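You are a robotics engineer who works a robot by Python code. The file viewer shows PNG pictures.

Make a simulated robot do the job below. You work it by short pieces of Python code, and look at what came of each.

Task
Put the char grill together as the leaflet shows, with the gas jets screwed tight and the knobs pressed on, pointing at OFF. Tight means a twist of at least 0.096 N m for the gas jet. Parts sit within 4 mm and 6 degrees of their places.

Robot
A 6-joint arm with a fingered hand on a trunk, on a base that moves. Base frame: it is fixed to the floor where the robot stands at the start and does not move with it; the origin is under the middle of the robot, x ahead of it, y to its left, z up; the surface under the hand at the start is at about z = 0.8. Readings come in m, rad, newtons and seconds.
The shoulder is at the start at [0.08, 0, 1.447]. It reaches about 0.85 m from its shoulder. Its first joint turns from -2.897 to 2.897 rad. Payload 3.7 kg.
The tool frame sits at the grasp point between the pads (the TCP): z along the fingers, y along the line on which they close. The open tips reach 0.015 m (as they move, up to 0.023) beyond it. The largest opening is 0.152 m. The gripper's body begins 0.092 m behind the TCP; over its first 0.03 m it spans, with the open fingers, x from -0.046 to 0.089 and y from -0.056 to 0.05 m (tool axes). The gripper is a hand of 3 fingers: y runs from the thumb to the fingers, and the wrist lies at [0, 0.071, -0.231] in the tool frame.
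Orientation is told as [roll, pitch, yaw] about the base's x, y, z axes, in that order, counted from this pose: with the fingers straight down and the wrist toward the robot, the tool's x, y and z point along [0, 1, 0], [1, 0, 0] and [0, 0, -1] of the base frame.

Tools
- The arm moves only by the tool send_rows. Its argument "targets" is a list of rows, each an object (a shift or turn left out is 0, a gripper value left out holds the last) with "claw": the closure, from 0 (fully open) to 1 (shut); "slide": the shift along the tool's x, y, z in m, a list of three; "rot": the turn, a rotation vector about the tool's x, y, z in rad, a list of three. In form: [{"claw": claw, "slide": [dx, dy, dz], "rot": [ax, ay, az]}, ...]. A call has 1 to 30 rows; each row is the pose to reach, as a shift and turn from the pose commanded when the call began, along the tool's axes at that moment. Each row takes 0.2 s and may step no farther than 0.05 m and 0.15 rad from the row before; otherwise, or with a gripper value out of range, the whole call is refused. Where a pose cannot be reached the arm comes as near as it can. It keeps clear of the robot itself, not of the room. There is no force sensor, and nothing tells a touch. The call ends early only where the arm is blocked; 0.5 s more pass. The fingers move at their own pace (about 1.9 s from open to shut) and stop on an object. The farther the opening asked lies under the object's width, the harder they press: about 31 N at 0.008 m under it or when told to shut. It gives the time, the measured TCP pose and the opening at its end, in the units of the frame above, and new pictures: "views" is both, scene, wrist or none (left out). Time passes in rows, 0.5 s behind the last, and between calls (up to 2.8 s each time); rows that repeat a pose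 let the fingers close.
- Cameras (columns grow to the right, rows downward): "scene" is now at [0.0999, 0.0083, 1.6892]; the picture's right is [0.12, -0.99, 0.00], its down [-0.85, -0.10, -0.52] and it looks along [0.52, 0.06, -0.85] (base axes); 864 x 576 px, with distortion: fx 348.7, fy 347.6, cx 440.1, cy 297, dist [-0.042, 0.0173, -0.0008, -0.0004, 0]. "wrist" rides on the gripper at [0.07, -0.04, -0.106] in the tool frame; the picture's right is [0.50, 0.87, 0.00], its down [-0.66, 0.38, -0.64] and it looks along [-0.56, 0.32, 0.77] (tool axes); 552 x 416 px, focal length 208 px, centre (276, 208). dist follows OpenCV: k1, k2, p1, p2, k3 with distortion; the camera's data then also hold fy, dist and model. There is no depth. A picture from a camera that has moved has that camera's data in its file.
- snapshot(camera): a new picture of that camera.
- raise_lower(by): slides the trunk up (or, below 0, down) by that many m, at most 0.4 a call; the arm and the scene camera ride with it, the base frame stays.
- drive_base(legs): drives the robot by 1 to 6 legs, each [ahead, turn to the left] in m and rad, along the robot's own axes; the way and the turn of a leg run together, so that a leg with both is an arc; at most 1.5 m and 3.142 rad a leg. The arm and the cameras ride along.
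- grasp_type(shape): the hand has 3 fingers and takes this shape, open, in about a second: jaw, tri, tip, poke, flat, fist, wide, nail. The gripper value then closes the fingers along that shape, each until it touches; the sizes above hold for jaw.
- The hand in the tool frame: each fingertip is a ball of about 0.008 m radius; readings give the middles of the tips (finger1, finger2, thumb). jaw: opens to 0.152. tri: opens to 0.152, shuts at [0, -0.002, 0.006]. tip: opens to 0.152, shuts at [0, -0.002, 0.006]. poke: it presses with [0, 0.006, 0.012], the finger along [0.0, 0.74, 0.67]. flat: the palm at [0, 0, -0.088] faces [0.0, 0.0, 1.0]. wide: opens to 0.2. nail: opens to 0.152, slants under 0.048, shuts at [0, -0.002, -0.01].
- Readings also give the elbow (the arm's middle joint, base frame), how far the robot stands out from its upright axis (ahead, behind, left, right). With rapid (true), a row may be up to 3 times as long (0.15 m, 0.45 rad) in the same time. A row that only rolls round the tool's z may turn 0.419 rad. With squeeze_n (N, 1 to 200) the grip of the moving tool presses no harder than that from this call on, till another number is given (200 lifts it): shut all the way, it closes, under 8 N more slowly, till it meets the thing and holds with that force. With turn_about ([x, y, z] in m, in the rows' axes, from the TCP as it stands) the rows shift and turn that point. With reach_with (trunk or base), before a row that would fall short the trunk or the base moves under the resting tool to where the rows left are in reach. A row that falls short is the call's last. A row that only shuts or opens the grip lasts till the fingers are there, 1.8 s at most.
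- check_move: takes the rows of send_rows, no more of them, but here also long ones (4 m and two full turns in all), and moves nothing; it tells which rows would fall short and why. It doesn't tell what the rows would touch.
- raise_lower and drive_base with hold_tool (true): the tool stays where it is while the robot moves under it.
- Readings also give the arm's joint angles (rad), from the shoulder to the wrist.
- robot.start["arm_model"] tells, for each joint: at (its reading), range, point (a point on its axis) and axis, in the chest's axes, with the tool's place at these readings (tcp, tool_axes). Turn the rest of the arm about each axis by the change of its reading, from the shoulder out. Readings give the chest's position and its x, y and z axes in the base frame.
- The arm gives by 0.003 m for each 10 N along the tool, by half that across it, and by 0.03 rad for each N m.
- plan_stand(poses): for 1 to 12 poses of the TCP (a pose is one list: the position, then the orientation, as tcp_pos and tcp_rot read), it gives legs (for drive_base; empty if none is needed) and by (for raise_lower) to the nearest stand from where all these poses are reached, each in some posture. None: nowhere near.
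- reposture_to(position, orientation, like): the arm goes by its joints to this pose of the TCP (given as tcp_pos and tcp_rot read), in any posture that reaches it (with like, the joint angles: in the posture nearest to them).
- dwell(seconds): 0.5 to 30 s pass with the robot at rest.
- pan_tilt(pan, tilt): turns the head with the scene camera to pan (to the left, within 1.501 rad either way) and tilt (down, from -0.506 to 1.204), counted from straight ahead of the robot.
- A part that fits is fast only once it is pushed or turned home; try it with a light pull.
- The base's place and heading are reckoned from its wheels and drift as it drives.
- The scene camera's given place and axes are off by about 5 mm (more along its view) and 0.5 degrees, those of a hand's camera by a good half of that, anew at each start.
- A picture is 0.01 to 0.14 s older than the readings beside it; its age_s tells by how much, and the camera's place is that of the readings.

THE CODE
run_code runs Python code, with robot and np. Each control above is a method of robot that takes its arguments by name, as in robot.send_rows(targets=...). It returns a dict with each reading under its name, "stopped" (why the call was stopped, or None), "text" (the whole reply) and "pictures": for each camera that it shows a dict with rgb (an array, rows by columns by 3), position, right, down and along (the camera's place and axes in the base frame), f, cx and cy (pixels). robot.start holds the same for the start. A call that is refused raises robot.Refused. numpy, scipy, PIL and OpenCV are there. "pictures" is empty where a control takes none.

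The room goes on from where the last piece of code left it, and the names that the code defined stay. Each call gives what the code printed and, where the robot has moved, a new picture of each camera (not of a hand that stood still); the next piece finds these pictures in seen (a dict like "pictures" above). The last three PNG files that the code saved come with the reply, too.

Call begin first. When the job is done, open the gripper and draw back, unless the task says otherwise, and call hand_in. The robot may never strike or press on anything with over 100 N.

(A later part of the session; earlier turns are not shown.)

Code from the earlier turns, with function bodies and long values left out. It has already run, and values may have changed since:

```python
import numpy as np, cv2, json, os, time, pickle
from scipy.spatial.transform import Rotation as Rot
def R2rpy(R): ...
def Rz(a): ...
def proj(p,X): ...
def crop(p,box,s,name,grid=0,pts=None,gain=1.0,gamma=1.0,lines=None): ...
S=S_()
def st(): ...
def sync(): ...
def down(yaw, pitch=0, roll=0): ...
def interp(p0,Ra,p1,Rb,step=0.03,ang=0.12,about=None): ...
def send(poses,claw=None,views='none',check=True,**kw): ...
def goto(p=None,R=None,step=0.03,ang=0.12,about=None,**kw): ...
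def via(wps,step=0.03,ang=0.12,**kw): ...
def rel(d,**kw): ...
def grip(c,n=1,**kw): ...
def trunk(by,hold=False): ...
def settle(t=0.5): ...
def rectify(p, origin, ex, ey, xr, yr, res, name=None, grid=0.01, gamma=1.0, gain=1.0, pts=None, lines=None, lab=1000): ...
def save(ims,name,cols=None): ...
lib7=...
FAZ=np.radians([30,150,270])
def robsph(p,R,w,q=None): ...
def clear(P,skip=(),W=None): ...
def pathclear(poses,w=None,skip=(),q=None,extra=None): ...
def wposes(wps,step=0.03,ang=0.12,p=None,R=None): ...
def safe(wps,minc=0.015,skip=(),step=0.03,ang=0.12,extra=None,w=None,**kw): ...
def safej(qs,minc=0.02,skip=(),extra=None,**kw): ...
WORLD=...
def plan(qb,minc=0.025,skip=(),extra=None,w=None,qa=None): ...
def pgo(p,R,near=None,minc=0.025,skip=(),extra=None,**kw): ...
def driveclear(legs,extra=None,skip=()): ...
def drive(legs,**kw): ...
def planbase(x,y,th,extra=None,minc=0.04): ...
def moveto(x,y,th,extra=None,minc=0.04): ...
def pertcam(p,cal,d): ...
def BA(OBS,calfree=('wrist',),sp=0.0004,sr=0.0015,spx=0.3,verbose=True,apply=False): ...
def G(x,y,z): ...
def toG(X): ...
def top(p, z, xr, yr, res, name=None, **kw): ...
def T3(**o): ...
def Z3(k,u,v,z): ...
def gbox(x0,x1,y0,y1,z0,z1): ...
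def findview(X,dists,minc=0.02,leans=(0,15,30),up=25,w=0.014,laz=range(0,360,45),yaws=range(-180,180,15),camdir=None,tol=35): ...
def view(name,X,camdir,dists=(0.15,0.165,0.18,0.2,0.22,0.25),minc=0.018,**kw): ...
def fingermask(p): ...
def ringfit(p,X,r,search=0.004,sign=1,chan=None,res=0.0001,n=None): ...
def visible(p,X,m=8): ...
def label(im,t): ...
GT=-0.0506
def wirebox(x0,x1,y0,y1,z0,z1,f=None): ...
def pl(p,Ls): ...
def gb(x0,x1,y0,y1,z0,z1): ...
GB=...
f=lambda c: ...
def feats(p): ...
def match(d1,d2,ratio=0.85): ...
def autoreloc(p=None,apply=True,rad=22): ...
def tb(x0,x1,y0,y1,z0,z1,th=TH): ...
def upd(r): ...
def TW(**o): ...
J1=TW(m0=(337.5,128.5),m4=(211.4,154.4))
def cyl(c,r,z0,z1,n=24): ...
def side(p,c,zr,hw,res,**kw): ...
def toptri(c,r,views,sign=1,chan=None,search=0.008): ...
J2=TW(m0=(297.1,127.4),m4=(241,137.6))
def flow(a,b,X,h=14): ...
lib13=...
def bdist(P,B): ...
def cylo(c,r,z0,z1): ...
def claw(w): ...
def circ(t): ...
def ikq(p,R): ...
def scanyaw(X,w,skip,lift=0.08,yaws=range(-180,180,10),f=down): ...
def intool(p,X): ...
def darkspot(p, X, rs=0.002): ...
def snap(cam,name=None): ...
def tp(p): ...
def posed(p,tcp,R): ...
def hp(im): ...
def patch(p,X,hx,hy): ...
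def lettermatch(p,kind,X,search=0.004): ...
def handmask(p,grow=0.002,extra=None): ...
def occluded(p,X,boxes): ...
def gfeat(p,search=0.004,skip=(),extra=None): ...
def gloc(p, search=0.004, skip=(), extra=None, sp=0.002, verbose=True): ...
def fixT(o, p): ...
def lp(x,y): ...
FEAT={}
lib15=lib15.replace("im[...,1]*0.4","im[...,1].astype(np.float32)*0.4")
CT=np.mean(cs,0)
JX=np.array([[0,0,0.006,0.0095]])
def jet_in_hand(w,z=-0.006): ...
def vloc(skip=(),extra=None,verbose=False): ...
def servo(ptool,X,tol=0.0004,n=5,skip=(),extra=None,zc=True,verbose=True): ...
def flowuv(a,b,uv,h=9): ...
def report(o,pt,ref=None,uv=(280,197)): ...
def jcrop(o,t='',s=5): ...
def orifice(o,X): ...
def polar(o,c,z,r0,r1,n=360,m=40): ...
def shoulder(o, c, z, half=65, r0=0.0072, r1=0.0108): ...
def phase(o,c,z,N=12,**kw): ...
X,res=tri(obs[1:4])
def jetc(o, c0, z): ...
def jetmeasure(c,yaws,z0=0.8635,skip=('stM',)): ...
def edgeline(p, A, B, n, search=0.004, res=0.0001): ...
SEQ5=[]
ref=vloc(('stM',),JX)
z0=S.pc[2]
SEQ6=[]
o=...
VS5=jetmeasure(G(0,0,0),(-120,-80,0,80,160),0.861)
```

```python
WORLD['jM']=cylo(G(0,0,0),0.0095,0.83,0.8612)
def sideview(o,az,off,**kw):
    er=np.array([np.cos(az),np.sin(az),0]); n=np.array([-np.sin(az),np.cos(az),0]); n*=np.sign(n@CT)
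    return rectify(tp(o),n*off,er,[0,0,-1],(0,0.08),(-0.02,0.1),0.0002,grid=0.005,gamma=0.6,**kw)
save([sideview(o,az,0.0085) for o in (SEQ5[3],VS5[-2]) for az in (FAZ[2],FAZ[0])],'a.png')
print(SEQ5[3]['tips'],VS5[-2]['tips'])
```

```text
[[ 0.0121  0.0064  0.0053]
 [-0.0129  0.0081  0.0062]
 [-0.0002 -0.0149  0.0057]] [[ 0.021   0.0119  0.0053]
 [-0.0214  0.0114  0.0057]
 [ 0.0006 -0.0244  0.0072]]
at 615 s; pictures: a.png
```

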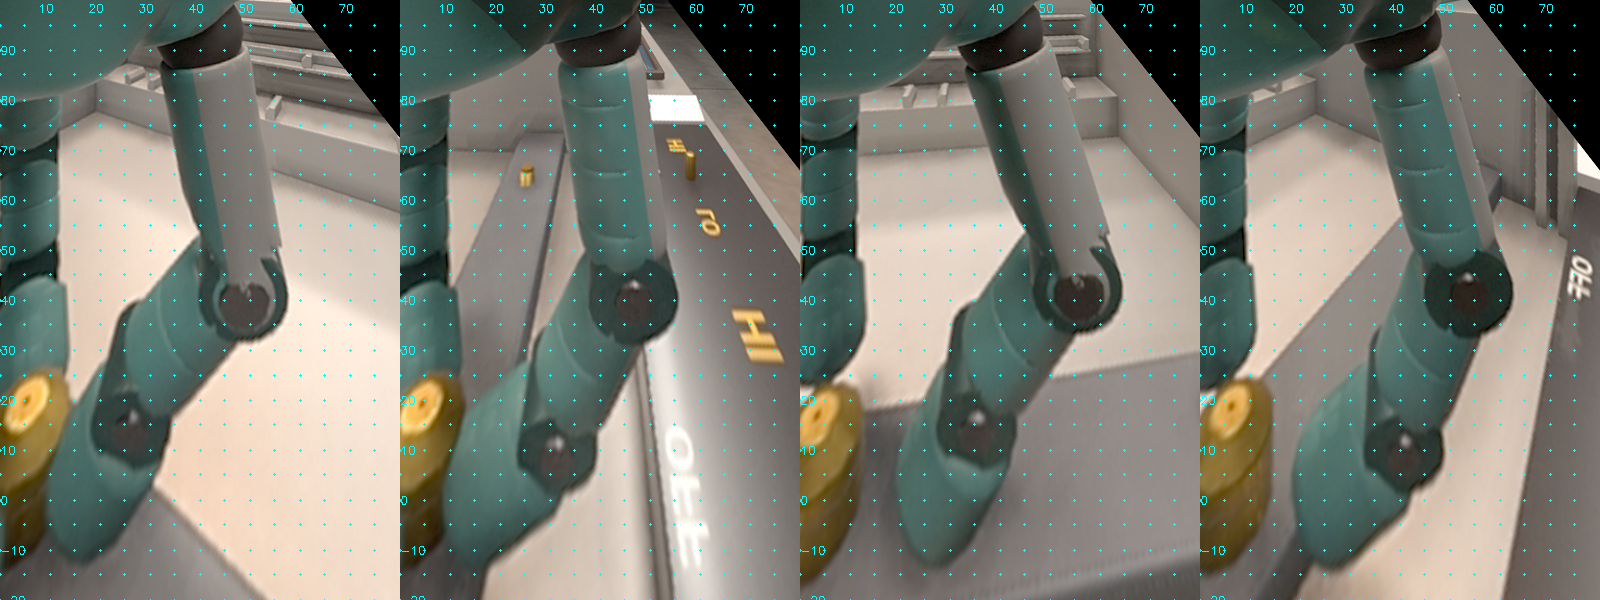

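```python
lib7=lib7.replace("xs=[0.0085,0.016,0.039,0.06,0.085]","xs=[0.0085,0.0155,0.0243,0.039,0.06,0.085]").replace("[0.043,0.0487,0.0644,0.071,0.0696]","[0.044,0.0485,0.055,0.0644,0.071,0.0696]").replace("[0.036,0.037,0.042,0.045,0.046]","[0.039,0.0395,0.0415,0.044,0.046,0.046]").replace("[0.019,0.026,0.046,0.063,0.081]","[0.022,0.029,0.038,0.05,0.065,0.082]").replace("[0.0105,0.011,0.0136,0.014,0.013]","[0.012,0.0125,0.012,0.0136,0.014,0.013]")
open('lib7.py','w').write(lib7); exec(lib7); exec(lib13)
TIPC=np.array([0,0,0.006])
def leanR(yaw,lean,laz):
    # the hand's body leans toward azimuth laz (degrees, grill axes)
    a=np.radians(laz)+GT; ax=np.array([-np.sin(a),np.cos(a),0])
    return Rot.from_rotvec(ax*np.radians(lean)).as_matrix()@down(yaw+np.degrees(GT))
def strokepose(c,yaw,lean,laz,t):
    R=Rz(np.radians(t))@leanR(yaw,lean,laz); return np.array(c)-R@TIPC,R
for side_,y,yaw0,laz0 in (('L',0.10185,90,-90),('R',-0.10185,-90,90)):
    c=G(0,y,0.8515); W={k:WORLD[k] for k in ('gL','gR','gpL','gpR','gqL','gqR','gpanel','gstem')}
    for lean in (0,8,12,16):
        best=[]
        for dl in ((0,) if lean==0 else range(-40,41,10)):
            ts=np.arange(-100,101,2.); ok=[]
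            for t in ts:
                p_,R_=strokepose(c,yaw0,lean,laz0+dl,t); ok.append([clear(robsph(p_,R_,0.013),W=W)[0],clear(robsph(p_,R_,0.025),W=W)[0]])
            ok=np.array(ok); good=(ok[:,0]>0.004)&(ok[:,1]>0.002)
            runs=np.split(np.arange(len(ts)),np.where(np.diff(good))[0]+1); runs=[r for r in runs if good[r[0]]]
            if runs: r=max(runs,key=len); best.append((ts[r[-1]]-ts[r[0]],dl,ts[r[0]],ts[r[-1]]))
        print(side_,lean,[[float(x) for x in b] for b in sorted(best)[::-1][:3]])
```

```text
L 0 [[18.0, 0.0, -2.0, 16.0]]
L 8 [[38.0, 0.0, -12.0, 26.0], [38.0, -10.0, -10.0, 28.0], [38.0, -20.0, -10.0, 28.0]]
L 12 [[50.0, -20.0, -14.0, 36.0], [50.0, -30.0, -12.0, 38.0], [48.0, 0.0, -16.0, 32.0]]
L 16 [[78.0, 40.0, -54.0, 24.0], [78.0, 30.0, -50.0, 28.0], [66.0, -40.0, -12.0, 54.0]]
R 0 [[18.0, 0.0, -16.0, 2.0]]
R 8 [[38.0, 20.0, -28.0, 10.0], [38.0, 10.0, -28.0, 10.0], [38.0, 0.0, -26.0, 12.0]]
R 12 [[50.0, 30.0, -38.0, 12.0], [50.0, 20.0, -36.0, 14.0], [48.0, 40.0, -38.0, 10.0]]
R 16 [[78.0, -30.0, -28.0, 50.0], [78.0, -40.0, -24.0, 54.0], [66.0, 40.0, -54.0, 12.0]]
at 615 s; pictures: none, as the robot has not moved
```

```python
lib19=r'''
def carry(extra=None,q1=-0.9,sg=None):
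    sg=np.sign(S.q[6]) if sg is None else sg
    safej(plan([q1,0.3,0,2.45,0,-1.5,2.2*sg],extra=extra,minc=0.03),minc=0.01,extra=extra)
def settrunk(z):
    if abs(z-S.chest[2])>0.004: trunk(z-S.chest[2]); settle(); sync()
def station(x,y,th,z=1.478,extra=None,sg=None):
    settrunk(1.478); carry(extra,sg=sg); moveto(x,y,th,extra); autoreloc(); settrunk(z); st()
def stamp(): print(time.strftime('%H:%M',time.gmtime()),'sim',S.r['time'])
'''
open('lib19.py','w').write(lib19); exec(lib19)
safe([(S.pc+[0,0,0.10],None)],minc=0.0,skip=('jM','gman'))
station(0.31,0.06,0.25,1.32)
scanyaw([J1[0],J1[1],0.823],0.031,('J1','mat','table'))
print(); scanyaw([J2[0],J2[1],0.823],0.031,('J1','J2','mat','table')); stamp()
```

```text
[[0.0, 0.775], [0.358, 0.0], [0.0, -0.468]] (np.float64(0.04184347035899463), 'table')
reloc: 680 of 818, median 0.48 px, base shift [-6.1  5.3] turn 0.0094
t 631.9 p [0.4968 0.538  1.1108] rpy [-0.907   0.228  -2.6673] w 0.0311 q [-0.909  0.293  0.     2.459 -0.014 -1.501 -2.196] chest [0.3103 0.066  1.3215] base [0.3103 0.066  0.2673]
-180 margin 0.53 0.42 clear -0.0041 J2
-170 margin 0.32 0.24 clear 0.0001 J2
-160 margin 0.10 0.06 clear 0.0041 J2
-130 margin 0.29 0.21 clear -0.0007 K1
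-120 margin 0.50 0.39 clear -0.0046 J2
-110 margin 0.69 0.54 clear -0.0088 J2
-100 margin 0.71 0.48 clear -0.0133 J2
-90 margin 0.64 0.41 clear -0.0147 J2
-80 margin 0.56 0.33 clear -0.0127 J2
-70 margin 0.49 0.26 clear -0.0083 J2
-60 margin 0.44 0.18 clear -0.0041 J2
-50 margin 0.33 0.12 clear 0.0001 J2
110 margin 0.17 0.11 clear -0.0007 K1
120 margin 0.44 0.17 clear -0.0046 J2
130 margin 0.48 0.25 clear -0.0088 J2
140 margin 0.55 0.32 clear -0.0133 J2
150 margin 0.63 0.40 clear -0.0147 J2
160 margin 0.70 0.47 clear -0.0127 J2
170 margin 0.72 0.54 clear -0.0083 J2

-180 margin 0.49 0.38 clear -0.0004 K1
-170 margin 0.28 0.20 clear -0.0062 K1
-140 margin 0.13 0.08 clear -0.0145 K1
-130 margin 0.35 0.27 clear -0.0134 K1
-120 margin 0.56 0.45 clear -0.0125 K1
-110 margin 0.76 0.56 clear -0.0069 K1
-100 margin 0.74 0.50 clear -0.0011 K1
-90 margin 0.66 0.43 clear 0.0040 K1
-80 margin 0.60 0.35 clear 0.0083 K1
-70 margin 0.53 0.28 clear 0.0047 K1
120 margin 0.32 0.24 clear -0.0125 K1
130 margin 0.57 0.31 clear -0.0069 K1
140 margin 0.62 0.38 clear -0.0011 K1
150 margin 0.69 0.45 clear 0.0040 K1
160 margin 0.76 0.52 clear 0.0083 K1
170 margin 0.69 0.56 clear 0.0047 K1
01:38 sim 631.9
at 632 s; pictures: scene, wrist
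```

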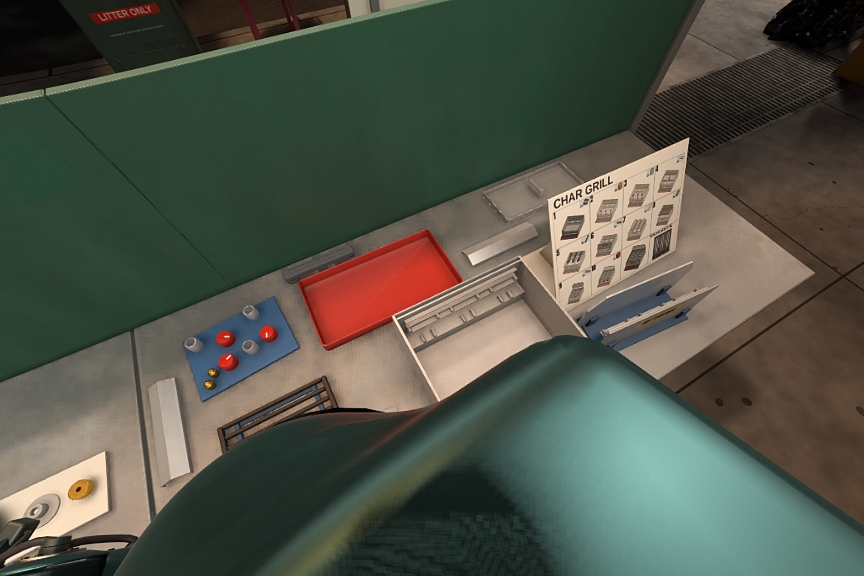

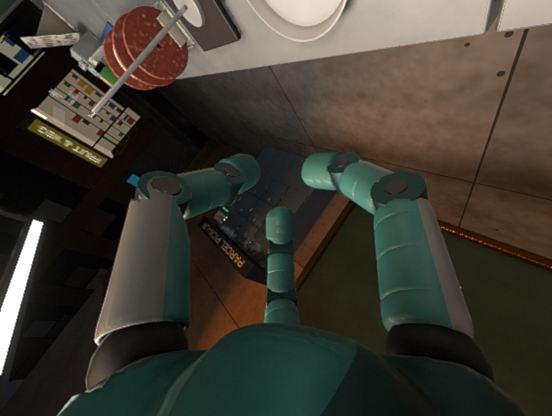

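```python
WORLD['donerlow']=tb(0.42,1.08,0.55,1.5,0.8,0.86); WORLD['doner']=tb(0.42,1.08,0.85,1.5,0.8,1.25)
scanyaw([J2[0],J2[1],0.823],0.028,('J2','mat','table'),yaws=range(144,170,4))
scanyaw([J1[0],J1[1],0.823],0.028,('J1','mat','table'),yaws=list(range(-170,-120,4))+list(range(-60,-20,5))+list(range(80,120,5)),lift=0.06)
```

```text
144 margin 0.65 0.41 clear 0.0010 K1
148 margin 0.68 0.44 clear 0.0031 K1
152 margin 0.70 0.47 clear 0.0050 K1
156 margin 0.73 0.50 clear 0.0048 J1
160 margin 0.76 0.52 clear 0.0032 J1
164 margin 0.79 0.55 clear 0.0017 J1
168 margin 0.73 0.57 clear 0.0001 J1
-170 margin 0.32 0.26 clear -0.0002 J2
-166 margin 0.23 0.18 clear 0.0014 J2
-162 margin 0.15 0.11 clear 0.0029 J2
-138 margin 0.11 0.08 clear 0.0025 J2
-134 margin 0.20 0.15 clear 0.0009 J2
-130 margin 0.29 0.23 clear -0.0006 J2
-126 margin 0.37 0.31 clear -0.0022 J2
-122 margin 0.46 0.38 clear -0.0038 J2
-60 margin 0.44 0.24 clear -0.0041 J2
-55 margin 0.43 0.20 clear -0.0021 J2
-50 margin 0.33 0.17 clear -0.0002 J2
110 margin 0.17 0.17 clear -0.0006 J2
115 margin 0.43 0.20 clear -0.0026 J2
at 632 s; pictures: none, as the robot has not moved
```

```python
lib20=r'''
def wsnap():
    w=snap('wrist'); return posed(w,(w['tcp']+w['position']-w['R']@CT)/2,w['R'])
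def center_on(find,X,z,n=4,tol=0.0006,off=(-0.0003,-0.0003)):
    # bring the tool's axis over the thing that find() sees, at TCP height z
    for i in range(n):
        w=wsnap(); Y=find(w,X); e=Y-(w['tcp']+w['R']@[off[0],off[1],0]); e[2]=z-w['tcp'][2]
        print('  centre err',np.round(e*1000,1)); X=Y
        if np.hypot(*e[:2])<tol and abs(e[2])<0.0008: break
        if np.hypot(*e[:2])>0.008: raise RuntimeError('too far')
        if i<n-1: goto(S.pc+e*(1 if i==0 else 0.8))
    return Y,w
def findjet(w,X):
    Y,sc,_=ringfit(w,np.array(X),0.0042,search=0.005,res=0.00015,chan=[.6,.6,-.4])
    Y2,sc2,_=ringfit(w,Y,0.0008,search=0.001,sign=-1)
    return Y2 if sc2>5 else Y
'''
open('lib20.py','w').write(lib20); exec(lib20)
def pickjet(name,X,yaw):
    grip(claw(0.028))
    pgo([X[0],X[1],0.875],down(yaw),minc=0.02); 
    safe([([X[0],X[1],0.851],None)],minc=0.002,step=0.015); settle()
    Y,w0=center_on(findjet,X,0.851)
    rel([0,0,-0.016],step=0.008); Y,w=center_on(findjet,Y,0.835,n=2,tol=0.001)
    rel([0,0,-0.0115],step=0.006); Y,w=center_on(findjet,Y,0.8235,n=2,tol=0.001)
    grip(1.0,squeeze_n=14); grip(1.0,n=3); w1=wsnap(); print(S.w,w1['tcp'],circ(S.tips))
    rel([0,0,0.05],step=0.01); settle(); w2=wsnap(); print(jet_in_hand(w2),flowuv(w1,w2,(280,197)))
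    save([crop(x,(220,130,340,250),3,None,gamma=0.7) for x in (w0,w,w1,w2)],'a.png'); WORLD.pop(name)
pickjet('J2',[J2[0],J2[1],0.829],154)
```

```text
centre err [ 0.3  2.8 -2.2]
  centre err [-0.3 -1.6  1.2]
  centre err [-0.8 -0.6  1.4]
  centre err [-0.3  0.5 -0.1]
  centre err [ 1.1 -0.5  0.1]
  centre err [ 0.3 -0.3 -1.3]
  centre err [ 0.3  0.1 -0.5]
0.0134 [0.8636 0.3423 0.823 ] (array([-0.0006, -0.    ]), np.float64(0.014368902740683519))
(array([-0.0006,  0.001 , -0.006 ]), np.float32(8.503652)) (array([0., 0.]), 0.99)
at 646 s; pictures: scene, wrist, a.png
```

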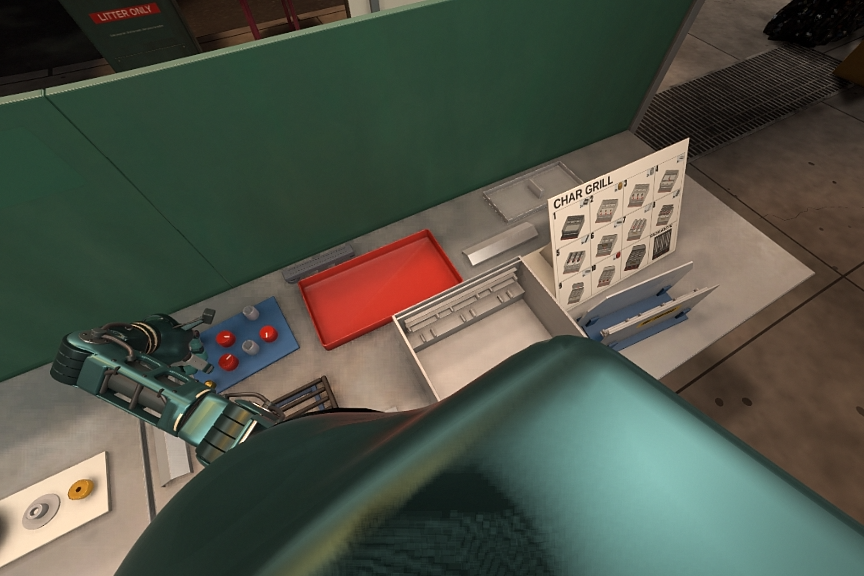

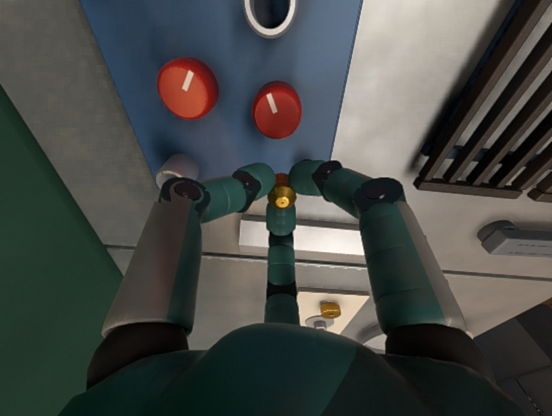

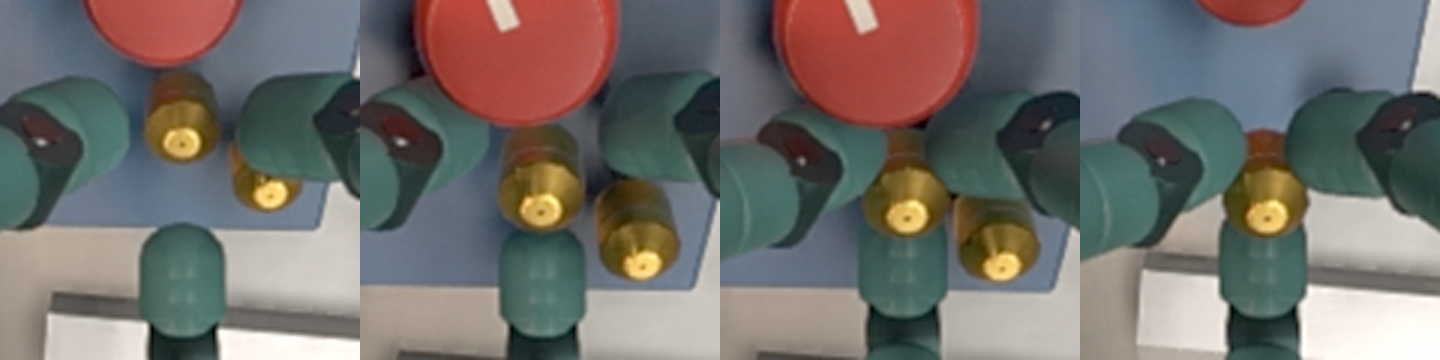

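```python
safe([(S.pc+[-0.03,0,0.08],None)])
station(0.06,-0.12,-0.05,sg=-1)
YL=0.10185
R=leanR(100,0,0)
pgo(G(0,YL,0.965),R,minc=0.012); settle()
w=snap('wrist'); o=gloc(w,search=0.006,skip=('stM',),extra=JX); fixT(o,w)
JB=np.array([-0.0004,0.0006,0.0165])
safe([(G(0,YL,0.91),None)],minc=0.004,step=0.015); settle()
w=snap('wrist'); o=gloc(w,skip=('stM',),extra=JX); print(jet_in_hand(w),circ(S.tips))
print(pathclear(wposes([(G(0,YL,0.858),None),(None,leanR(106,0,0)),(None,leanR(88,0,0))],step=0.005),skip=('gman',)))
crop(w,(0,0,552,330),2.5,'a.png',pts=proj(o,list(FEAT.values())),gamma=0.8,lines=pl(o,wirebox(*GB['gL'])+wirebox(*GB['gqL'])+wirebox(*GB['gpL'])+wirebox(*GB['gman'])))
```

```text
[[0.0, 0.371], [-0.313, 0.0], [0.0, -0.688]] (np.float64(0.04755911224198858), 'table')
reloc: 1300 of 1458, median 0.30 px, base shift [ 0.9 -0.9] turn -0.0054
t 661.3 p [0.3767 0.2796 1.2666] rpy [-0.91    0.225  -2.9616] w 0.0142 q [-0.894  0.305  0.     2.454  0.009 -1.508 -2.199] chest [ 0.0583 -0.1189  1.4743] base [ 0.0583 -0.1189 -0.0303]
gloc ['stL', 'kL', 'OFFL', 'HIL', 'LOL'] rms 0.18 shift [ 0.   0.5  0.1 -0.2  0.1  0.7] sd [0.27 0.34 0.47]
gloc ['kL', 'OFFL', 'HIL'] rms 0.11 shift [ 0.6  0.1 -0.1 -0.2  0.  -0.5] sd [0.19 0.38 0.52]
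(array([-0.0008,  0.0008, -0.006 ]), np.float32(6.774695)) (array([-0.0011,  0.0009]), np.float64(0.014041970365915554))
(0.005, 'gqL', 0.29)
at 668 s; pictures: scene, wrist, a.png
```

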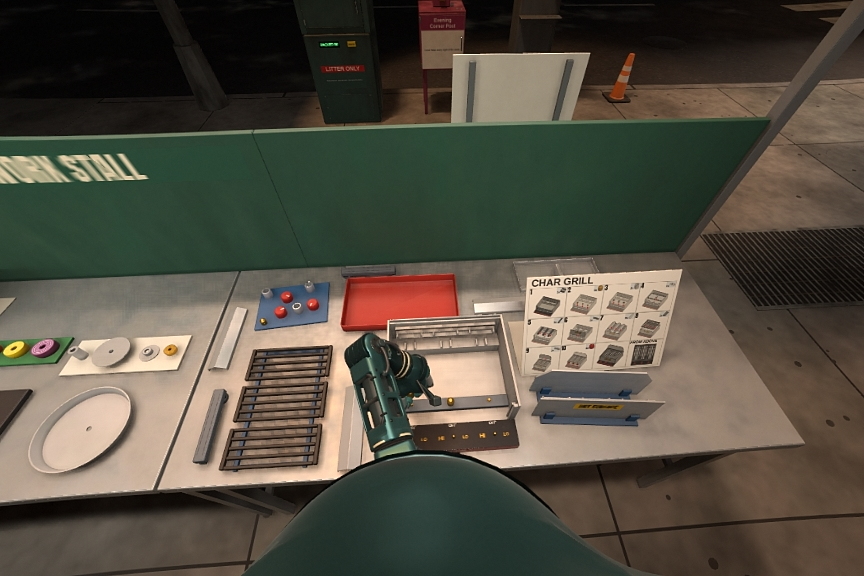

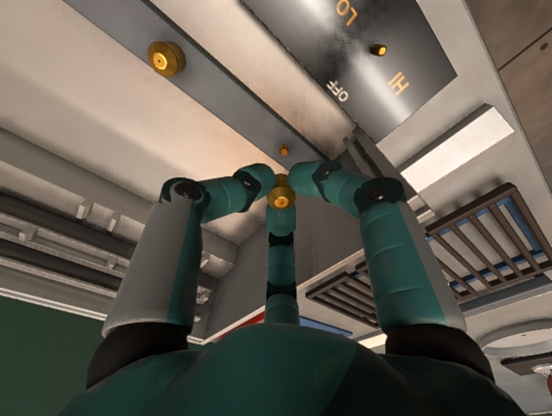

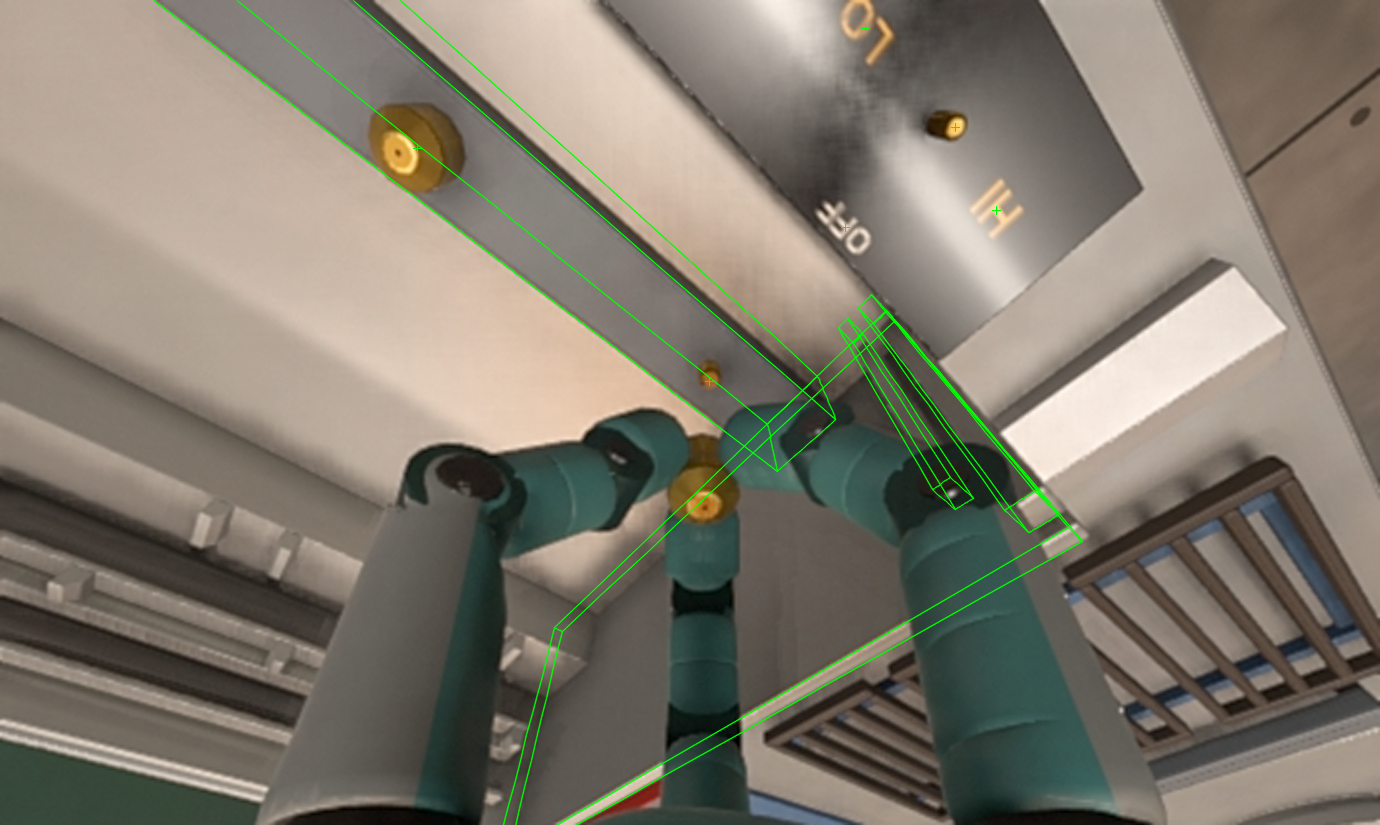

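```python
lib15=lib15.replace("        else:\n            Y,sc,_=ringfit(p,X,0.0032","        elif k=='j':\n            Y,sc,_=ringfit(p,X,0.0042,search=search,res=0.00015,chan=[.6,.6,-.4]); Y2,sc2,_=ringfit(p,Y,0.0008,search=0.001,sign=-1); ok=sc>4 and sc2>5.5; Y=Y2\n        else:\n            Y,sc,_=ringfit(p,X,0.0032")
open('lib15.py','w').write(lib15); exec(lib15)
FEAT.pop('stM'); FEAT['jM']=G(0,0,0.8612)
def seatjet(y,R,JB,skip):
    safe([(G(0,y,0.849+0.02)-R@JB,R)],minc=0.003,step=0.01); settle()
    o=servo(JB,G(0,y,0.849+0.02),skip=skip,extra=JX,n=2)
    rel([0,0,-0.017],step=0.008); o=servo(JB,G(0,y,0.849+0.003),skip=skip,extra=JX,tol=0.0005,n=6)
    ref=o; ims=[jcrop(o)]; b=(S.pc-o['tcp'])[2]
    for i in range(8):
        rel([0,0,-0.0018]); settle(); o=vloc(skip,JX); report(o,JB,ref); ims.append(jcrop(o))
        zb=(o['tcp']+o['R']@JB)[2]; fl=flowuv(ref,o,(280,197))[0]
        if np.abs(fl).max()>1.8 or (o['tcp']-S.pc)[2]+b>0.0016 or zb<0.841: break
    save(ims,'a.png',6); return o
JB=np.array([-0.0006,0.0007,0.0165])
o=seatjet(YL,leanR(105,0,0),JB,('stL',))
```

```text
servo err [-2.01  0.97 -0.42] 5
  servo err [ 0.5  -0.3  -0.09] 5
  servo err [-0.12 -0.3   0.16] 5
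cmd [ -2.1 102.7 849.8] vis [  0.1 101.3 850.1] meas [ -1.  101.9 850.4] w 0.0146 (array([0., 0.]), 1.0)
cmd [ -2.1 102.7 848. ] vis [  0.2 101.7 847.9] meas [ -0.8 102.4 848.9] w 0.0139 (array([ 0. , -0.2]), 0.99)
cmd [ -2.1 102.7 846.2] vis [ -0.8 101.8 846.8] meas [ -1.5 102.8 846.8] w 0.0141 (array([0., 0.]), 0.99)
cmd [ -2.1 102.7 844.4] vis [ -0.7 101.9 844.6] meas [ -1.3 102.5 844.8] w 0.0148 (array([0., 0.]), 0.99)
cmd [ -2.1 102.7 842.6] vis [ -0.8 101.9 842.6] meas [ -1.9 102.7 842.2] w 0.0146 (array([0., 0.]), 0.99)
cmd [ -2.1 102.7 840.8] vis [ -0.7 101.9 841.2] meas [ -1.9 102.6 841. ] w 0.0141 (array([-0.8,  1.2]), 0.95)
cmd [ -2.1 102.7 839. ] vis [ -0.5 102.2 840.9] meas [ -1.9 102.9 840.6] w 0.014 (array([-1. ,  1.2]), 0.92)
at 680 s; pictures: scene, wrist, a.png
```

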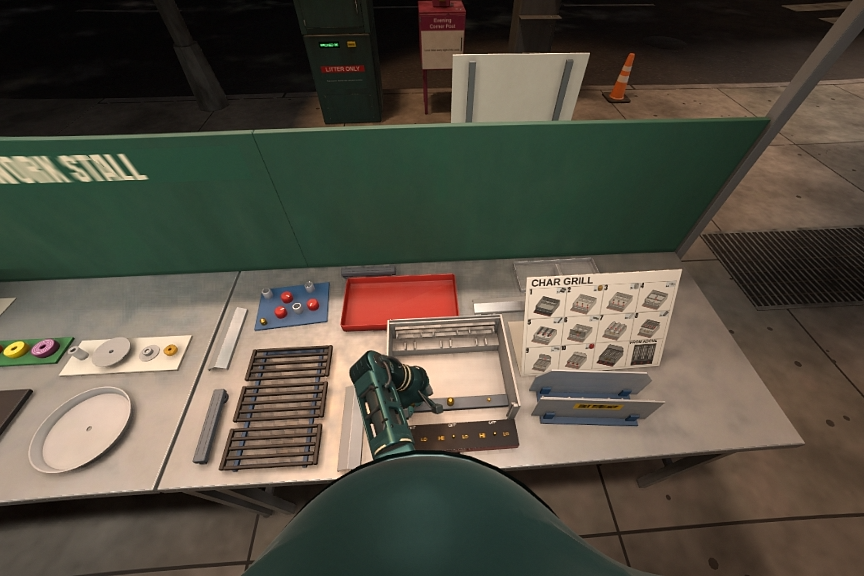

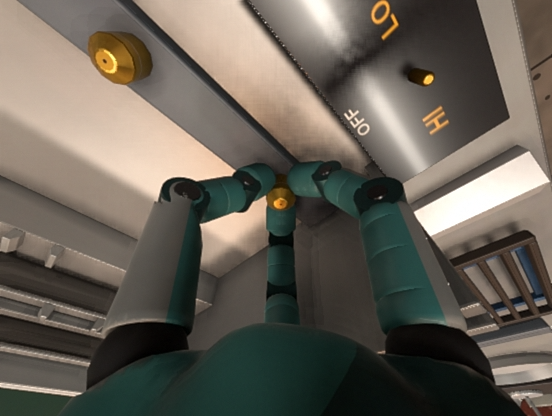

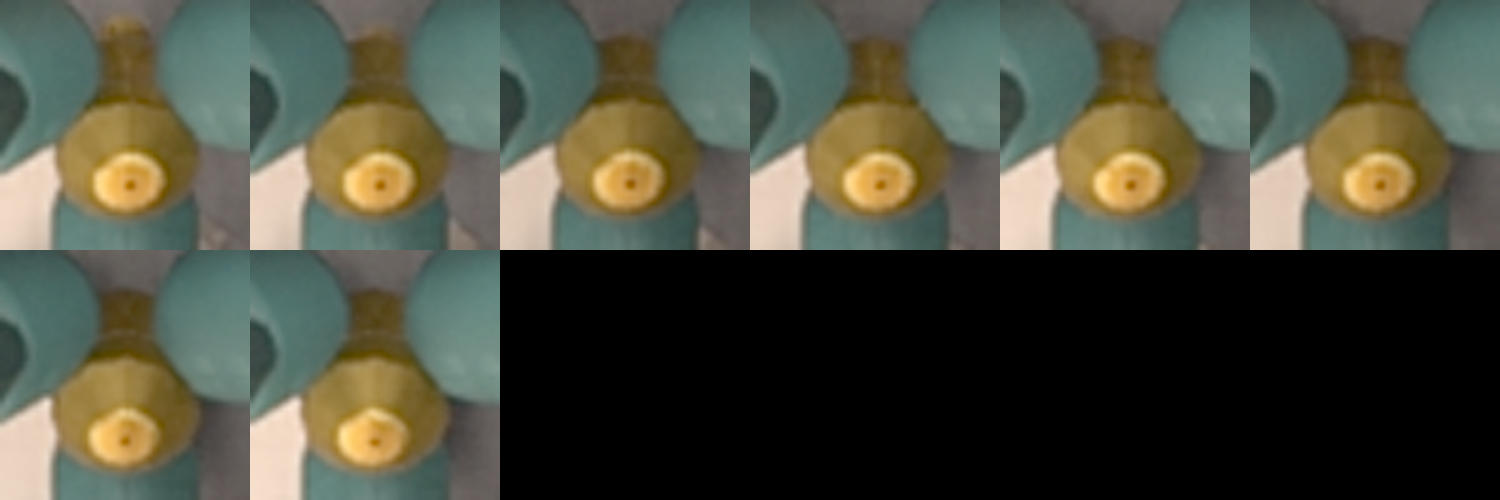

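```python
lib21=r'''
def jettop(o,y,z0):
    X0=G(0,y,z0); Y,sc,_=ringfit(o,X0,0.0042,search=0.003,res=0.00015,chan=[.6,.6,-.4]); Y2,sc2,_=ringfit(o,Y,0.0008,search=0.001,sign=-1)
    r=Y2-o['position']; t=((X0-o['position'])[:2]@r[:2])/(r[:2]@r[:2]); P=o['position']+t*r
    return P[2],np.linalg.norm((P-X0)[:2]),sc2
def arc(c,yaw,lean,laz,t0,t1,bias,d=4.):
    n=max(1,int(np.ceil(abs(t1-t0)/d))); out=[]
    for t in np.linspace(t0,t1,n+1)[1:]:
        p_,R_=strokepose(c,yaw,lean,laz,t); out.append((p_+bias,R_))
    return out
def strokes(y,yaw,lean,laz,t0,t1,n,skip,ztop,sq=10,wopen=0.0245,dz=-0.0105,stop=None,press=0.0):
    # begins with open fingers near the start pose t0, ends there
    out=[]
    for k in range(n+1):
        c=G(0,y,max(ztop+dz,0.8515 if lean else 0.850)); p0,R0_=strokepose(c,yaw,lean,laz,t0)
        if np.abs(R0_-S.Rc).max()>1e-3: raise RuntimeError('not at start')
        o=servo(np.zeros(3),p0,tol=0.0008,n=3,skip=skip,extra=JX,verbose=False)
        z,off,sc=jettop(o,y,ztop); ph=phase(o,G(0,y,z),z-0.0058,half=55); out.append(o)
        print(k,'top %.2f off %.1f sc %.1f'%(z*1000,off*1000,sc),'phase',[float(x) for x in ph[:2]],'hand',np.round((o['tcp']-p0)*1000,1),len(o['F']))
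        if sc>5.5 and off<0.001 and abs(z-ztop)<0.002: ztop=0.5*ztop+0.5*z
        if k==n or (stop and stop(z)): break
        bias=S.pc-o['tcp']
        grip(1.0,squeeze_n=sq); grip(1.0,n=2)
        if S.w<0.011: raise RuntimeError('nothing gripped')
        send(arc(c,yaw,lean,laz,t0,t1,bias-[0,0,press]))
        grip(claw(wopen))
        send(arc(c,yaw,lean,laz,t1,t0,bias,d=6.))
    return out,ztop
'''
open('lib21.py','w').write(lib21); exec(lib21)
rel([0,0,0.001])
goto(None,leanR(87,0,0),ang=0.06)
grip(claw(0.0245)); goto(None,leanR(105,0,0),ang=0.08)
os_,zt=strokes(YL,90,0,0,15,-2,3,('stL',),0.865,press=0.001)
grip(1.0,squeeze_n=6); grip(1.0,n=2); ref=vloc(('stL',),JX)
rel([0,0,0.003]); settle(); o=vloc(('stL',),JX); report(ref,np.zeros(3)); report(o,np.zeros(3),ref)
rel([0,0,-0.003]); grip(claw(0.0245))
save([jcrop(x) for x in os_+[ref,o]],'a.png',6)
```

```text
0 top 864.73 off 0.1 sc 7.4 phase [21.0, 0.107] hand [-0.3 -0.1 -1. ] 4
1 top 864.73 off 0.1 sc 7.2 phase [7.0, 0.079] hand [ 0.4 -0.4 -0. ] 4
2 top 864.80 off 0.1 sc 7.2 phase [25.1, 0.121] hand [-0.4 -0.6 -0.8] 4
3 top 864.67 off 0.2 sc 7.2 phase [4.6, 0.1] hand [ 0.3 -0.4 -0.6] 4
cmd [ -1.1 101.9 863.2] vis [  0.6 101.5 859.4] meas [  0.1 102.  860.2] w 0.0158 
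cmd [ -1.1 101.9 863.2] vis [  0.5 101.4 860.5] meas [  0.1 102.  860.2] w 0.0158 (array([ 0., -1.]), 0.99)
at 710 s; pictures: scene, wrist, a.png
```

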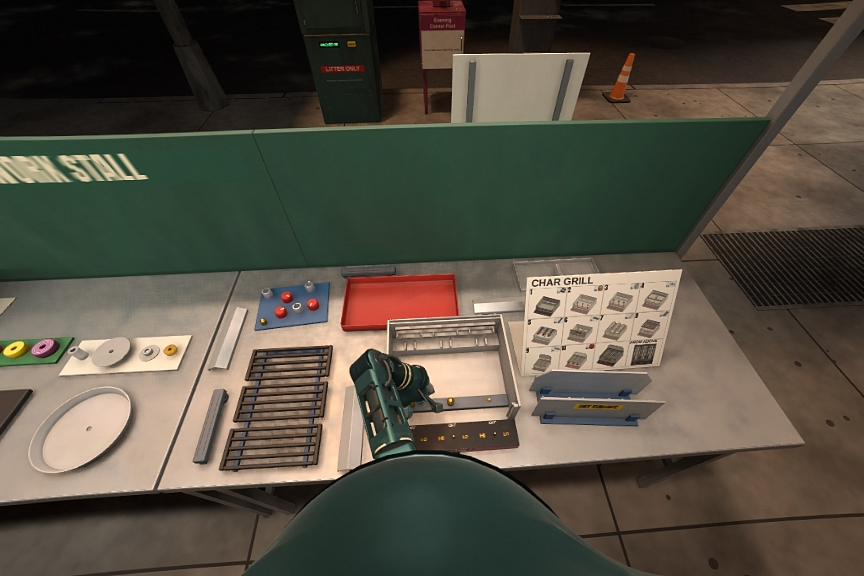

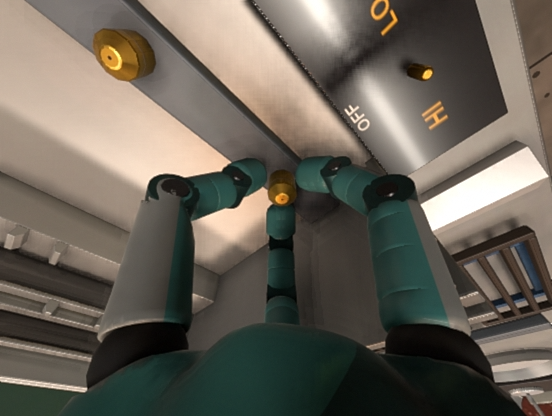

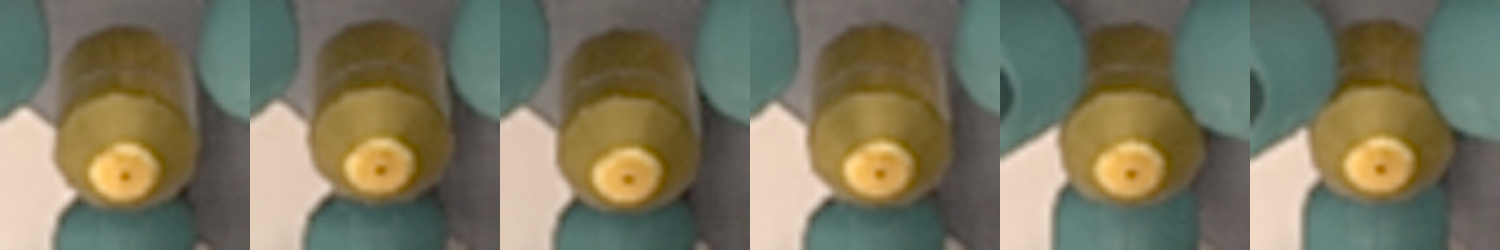

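```python
def relean(y,yaw,lean,laz,t,zc):
    o=vloc(('stL','stR'),JX); bias=S.pc-o['tcp']; p_,R_=strokepose(G(0,y,zc),yaw,lean,laz,t)
    poses=interp(S.pc,S.Rc,p_+bias,R_,ang=0.07,about=TIPC); c=pathclear([(a-bias,b) for a,b in poses],w=0.0245); print(c)
    if c[0]<0.0 or c[2]<0.03: raise RuntimeError('tight')
    send(poses)
print(pathclear(arc(G(0,YL,0.8515),90,12,-110,34,-12,np.zeros(3)),w=0.0245,skip=('gman',)),pathclear(arc(G(0,YL,0.8515),90,12,-110,34,-12,np.zeros(3)),w=0.013))
relean(YL,90,12,-110,10,0.854); relean(YL,90,12,-110,34,0.854)
os_,zt=strokes(YL,90,12,-110,34,-12,10,('stL',),0.8647)
save([jcrop(x) for x in os_],'a.png',6); stamp()
```

```text
(0.0041, 'gpL', 0.35) (0.0014, 'gman', 0.35)
(0.0027, 'gman', 0.48)
(0.0027, 'gman', 0.51)
0 top 864.76 off 0.0 sc 5.1 phase [4.3, 0.104] hand [ 0.  -0.2 -0.2] 4
1 top 864.50 off 0.1 sc 5.2 phase [23.8, 0.146] hand [0.  0.1 0. ] 4
2 top 864.42 off 0.0 sc 5.2 phase [6.2, 0.145] hand [ 0.  -0.4  0.1] 4
3 top 864.53 off 0.2 sc 5.2 phase [24.5, 0.177] hand [0.3 0.5 0.3] 4
4 top 863.86 off 0.1 sc 5.2 phase [5.7, 0.107] hand [-0.4 -0.  -0.5] 4
5 top 863.90 off 0.0 sc 4.9 phase [20.7, 0.041] hand [ 0.3 -0.6 -0.7] 4
6 top 863.75 off 0.2 sc 5.1 phase [6.2, 0.106] hand [ 0.2 -0.6 -0.1] 4
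7 top 863.30 off 0.3 sc 5.1 phase [25.1, 0.108] hand [-0.2 -0.2  0.4] 4
8 top 863.30 off 0.1 sc 4.7 phase [7.3, 0.084] hand [-0.2 -0.2 -0.7] 4
9 top 863.24 off 0.1 sc 4.9 phase [26.3, 0.098] hand [-0.5  0.4  0.1] 4
10 top 863.24 off 0.2 sc 4.9 phase [7.2, 0.102] hand [ 0.3 -0.2  0.2] 4
01:42 sim 796.4
at 796 s; pictures: scene, wrist, a.png
```

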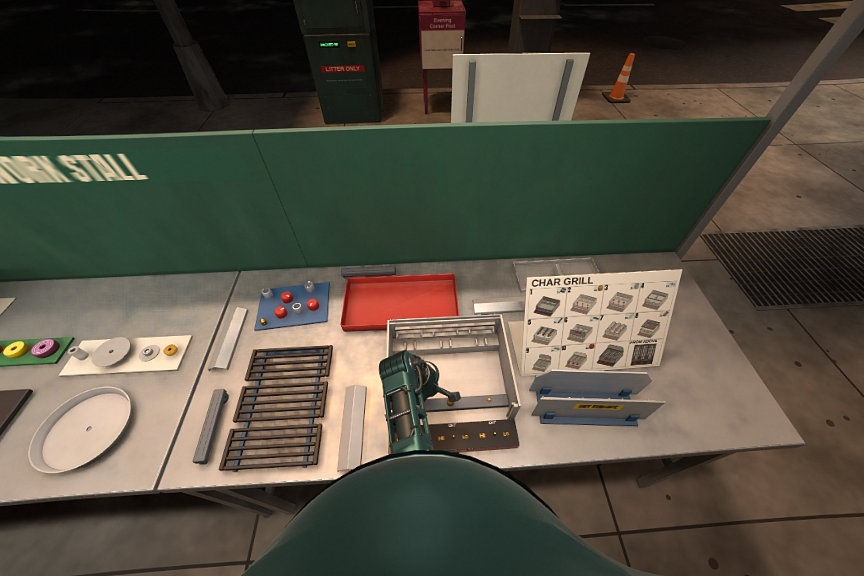

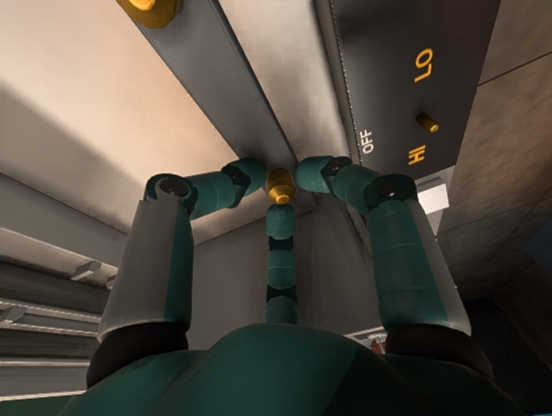

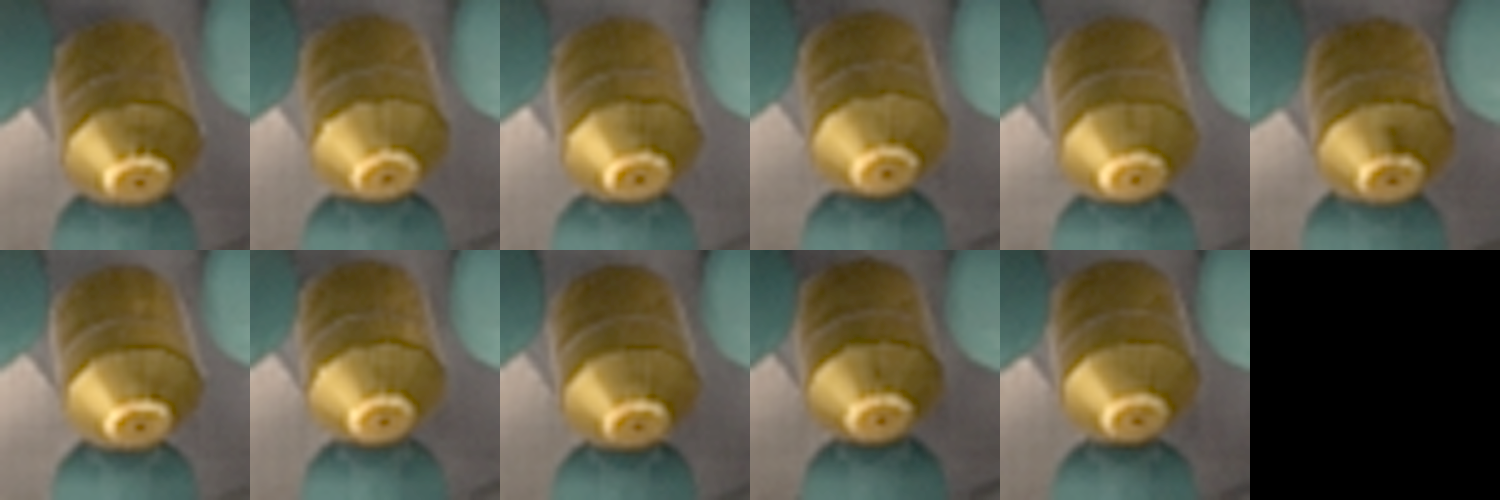

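```python
lib21=lib21.replace("if sc>5.5 and off","if sc>4.3 and off"); open('lib21.py','w').write(lib21); exec(lib21)
os_,zt=strokes(YL,90,12,-110,34,-12,15,('stL',),0.8631,sq=12)
save([jcrop(x,s=4) for x in os_],'a.png',8); stamp()
```

```text
0 top 863.19 off 0.1 sc 5.0 phase [10.1, 0.074] hand [-0.3 -0.2  0.9] 4
1 top 862.68 off 0.0 sc 5.1 phase [23.9, 0.125] hand [-0.6  0.2  0. ] 4
2 top 862.83 off 0.2 sc 5.4 phase [9.3, 0.045] hand [1.  0.1 0.2] 4
3 top 862.74 off 0.0 sc 5.2 phase [26.3, 0.118] hand [ 0.1 -0.5 -0.6] 4
4 top 862.38 off 0.2 sc 4.9 phase [13.6, 0.154] hand [0.9 0.5 0.2] 4
5 top 862.25 off 0.0 sc 5.1 phase [3.2, 0.105] hand [-0.5 -0.1 -0.1] 4
6 top 862.02 off 0.1 sc 4.9 phase [13.6, 0.127] hand [0.8 0.3 0. ] 4
7 top 862.05 off 0.1 sc 5.4 phase [29.1, 0.157] hand [-0.5 -0.5  0.2] 4
8 top 861.80 off 0.1 sc 5.4 phase [17.4, 0.105] hand [0.5 0.5 0.3] 4
9 top 861.84 off 0.0 sc 4.8 phase [2.0, 0.117] hand [ 0.2 -0.7 -0.8] 4
10 top 861.65 off 0.1 sc 5.0 phase [15.2, 0.088] hand [ 0.2 -0.2 -0.1] 4
11 top 861.35 off 0.2 sc 4.8 phase [27.1, 0.147] hand [ 0.2 -0.1 -0.3] 4
12 top 861.13 off 0.1 sc 5.3 phase [20.4, 0.118] hand [-0.1  0.3 -0.6] 4
13 top 860.80 off 0.1 sc 4.8 phase [15.5, 0.087] hand [ 0.6 -0.3 -0.8] 4
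14 top 861.13 off 0.0 sc 5.2 phase [10.4, 0.087] hand [0.6 0.3 0.5] 4
15 top 861.15 off 0.0 sc 5.2 phase [6.4, 0.08] hand [-0.5 -0.   0.7] 4
01:45 sim 920.5
at 921 s; pictures: scene, wrist, a.png
```

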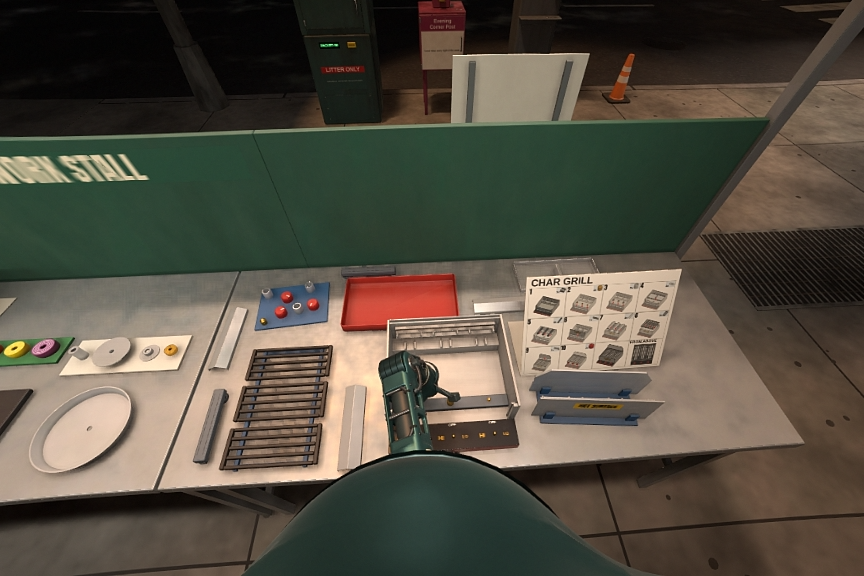

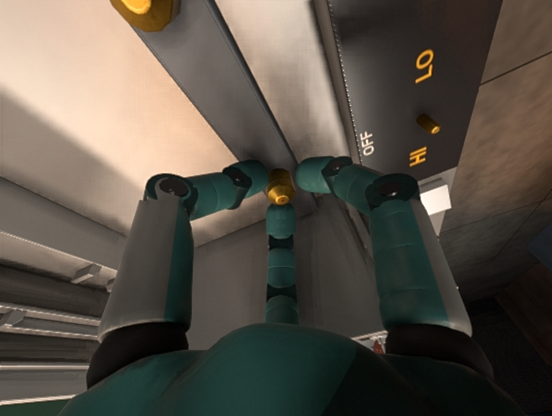

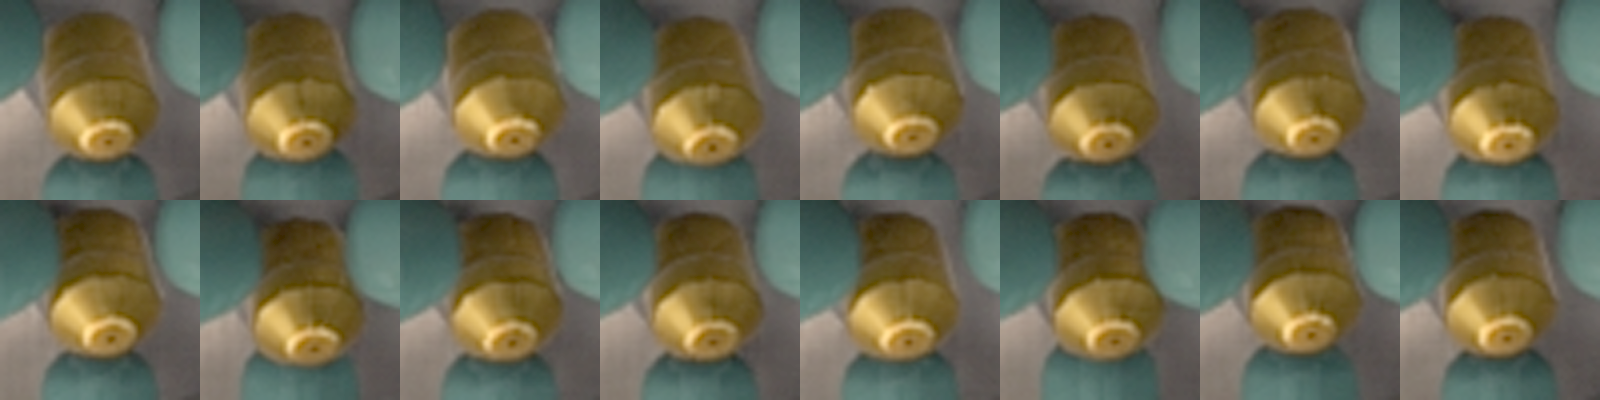

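```python
print(S.w,S.tips.tolist(),[circ(x['tips']) for x in os_[::3]])
grip(claw(0.027))
relean(YL,90,12,-110,10,0.852); relean(YL,90,0,0,12,0.8512)
print(S.w,circ(S.tips),pathclear(arc(G(0,YL,0.851),90,0,0,13,-4,np.zeros(3)),w=0.027),pathclear(arc(G(0,YL,0.851),90,0,0,13,-4,np.zeros(3)),w=0.013))
```

```text
0.0247 [[0.0174, 0.0097, 0.0059], [-0.0168, 0.01, 0.0052], [0.0004, -0.0189, 0.0052]] [(array([-0.0003,  0.0002]), np.float64(0.020194491055731015)), (array([0.0012, 0.0009]), np.float64(0.018712537515693788)), (array([0.0007, 0.0016]), np.float64(0.019210842217528896)), (array([-0.0002,  0.0008]), np.float64(0.017331349317407145)), (array([0.0011, 0.0016]), np.float64(0.019134526420693142)), (array([0.0002, 0.0006]), np.float64(0.019461171526160198))]
(0.0007, 'gman', 0.52)
(0.003, 'gman', 0.45)
0.0278 (array([ 0.0002, -0.0023]), np.float64(0.023264990810111835)) (0.0009, 'gpL', 0.31) (0.0037, 'gqL', 0.31)
at 924 s; pictures: scene, wrist
```

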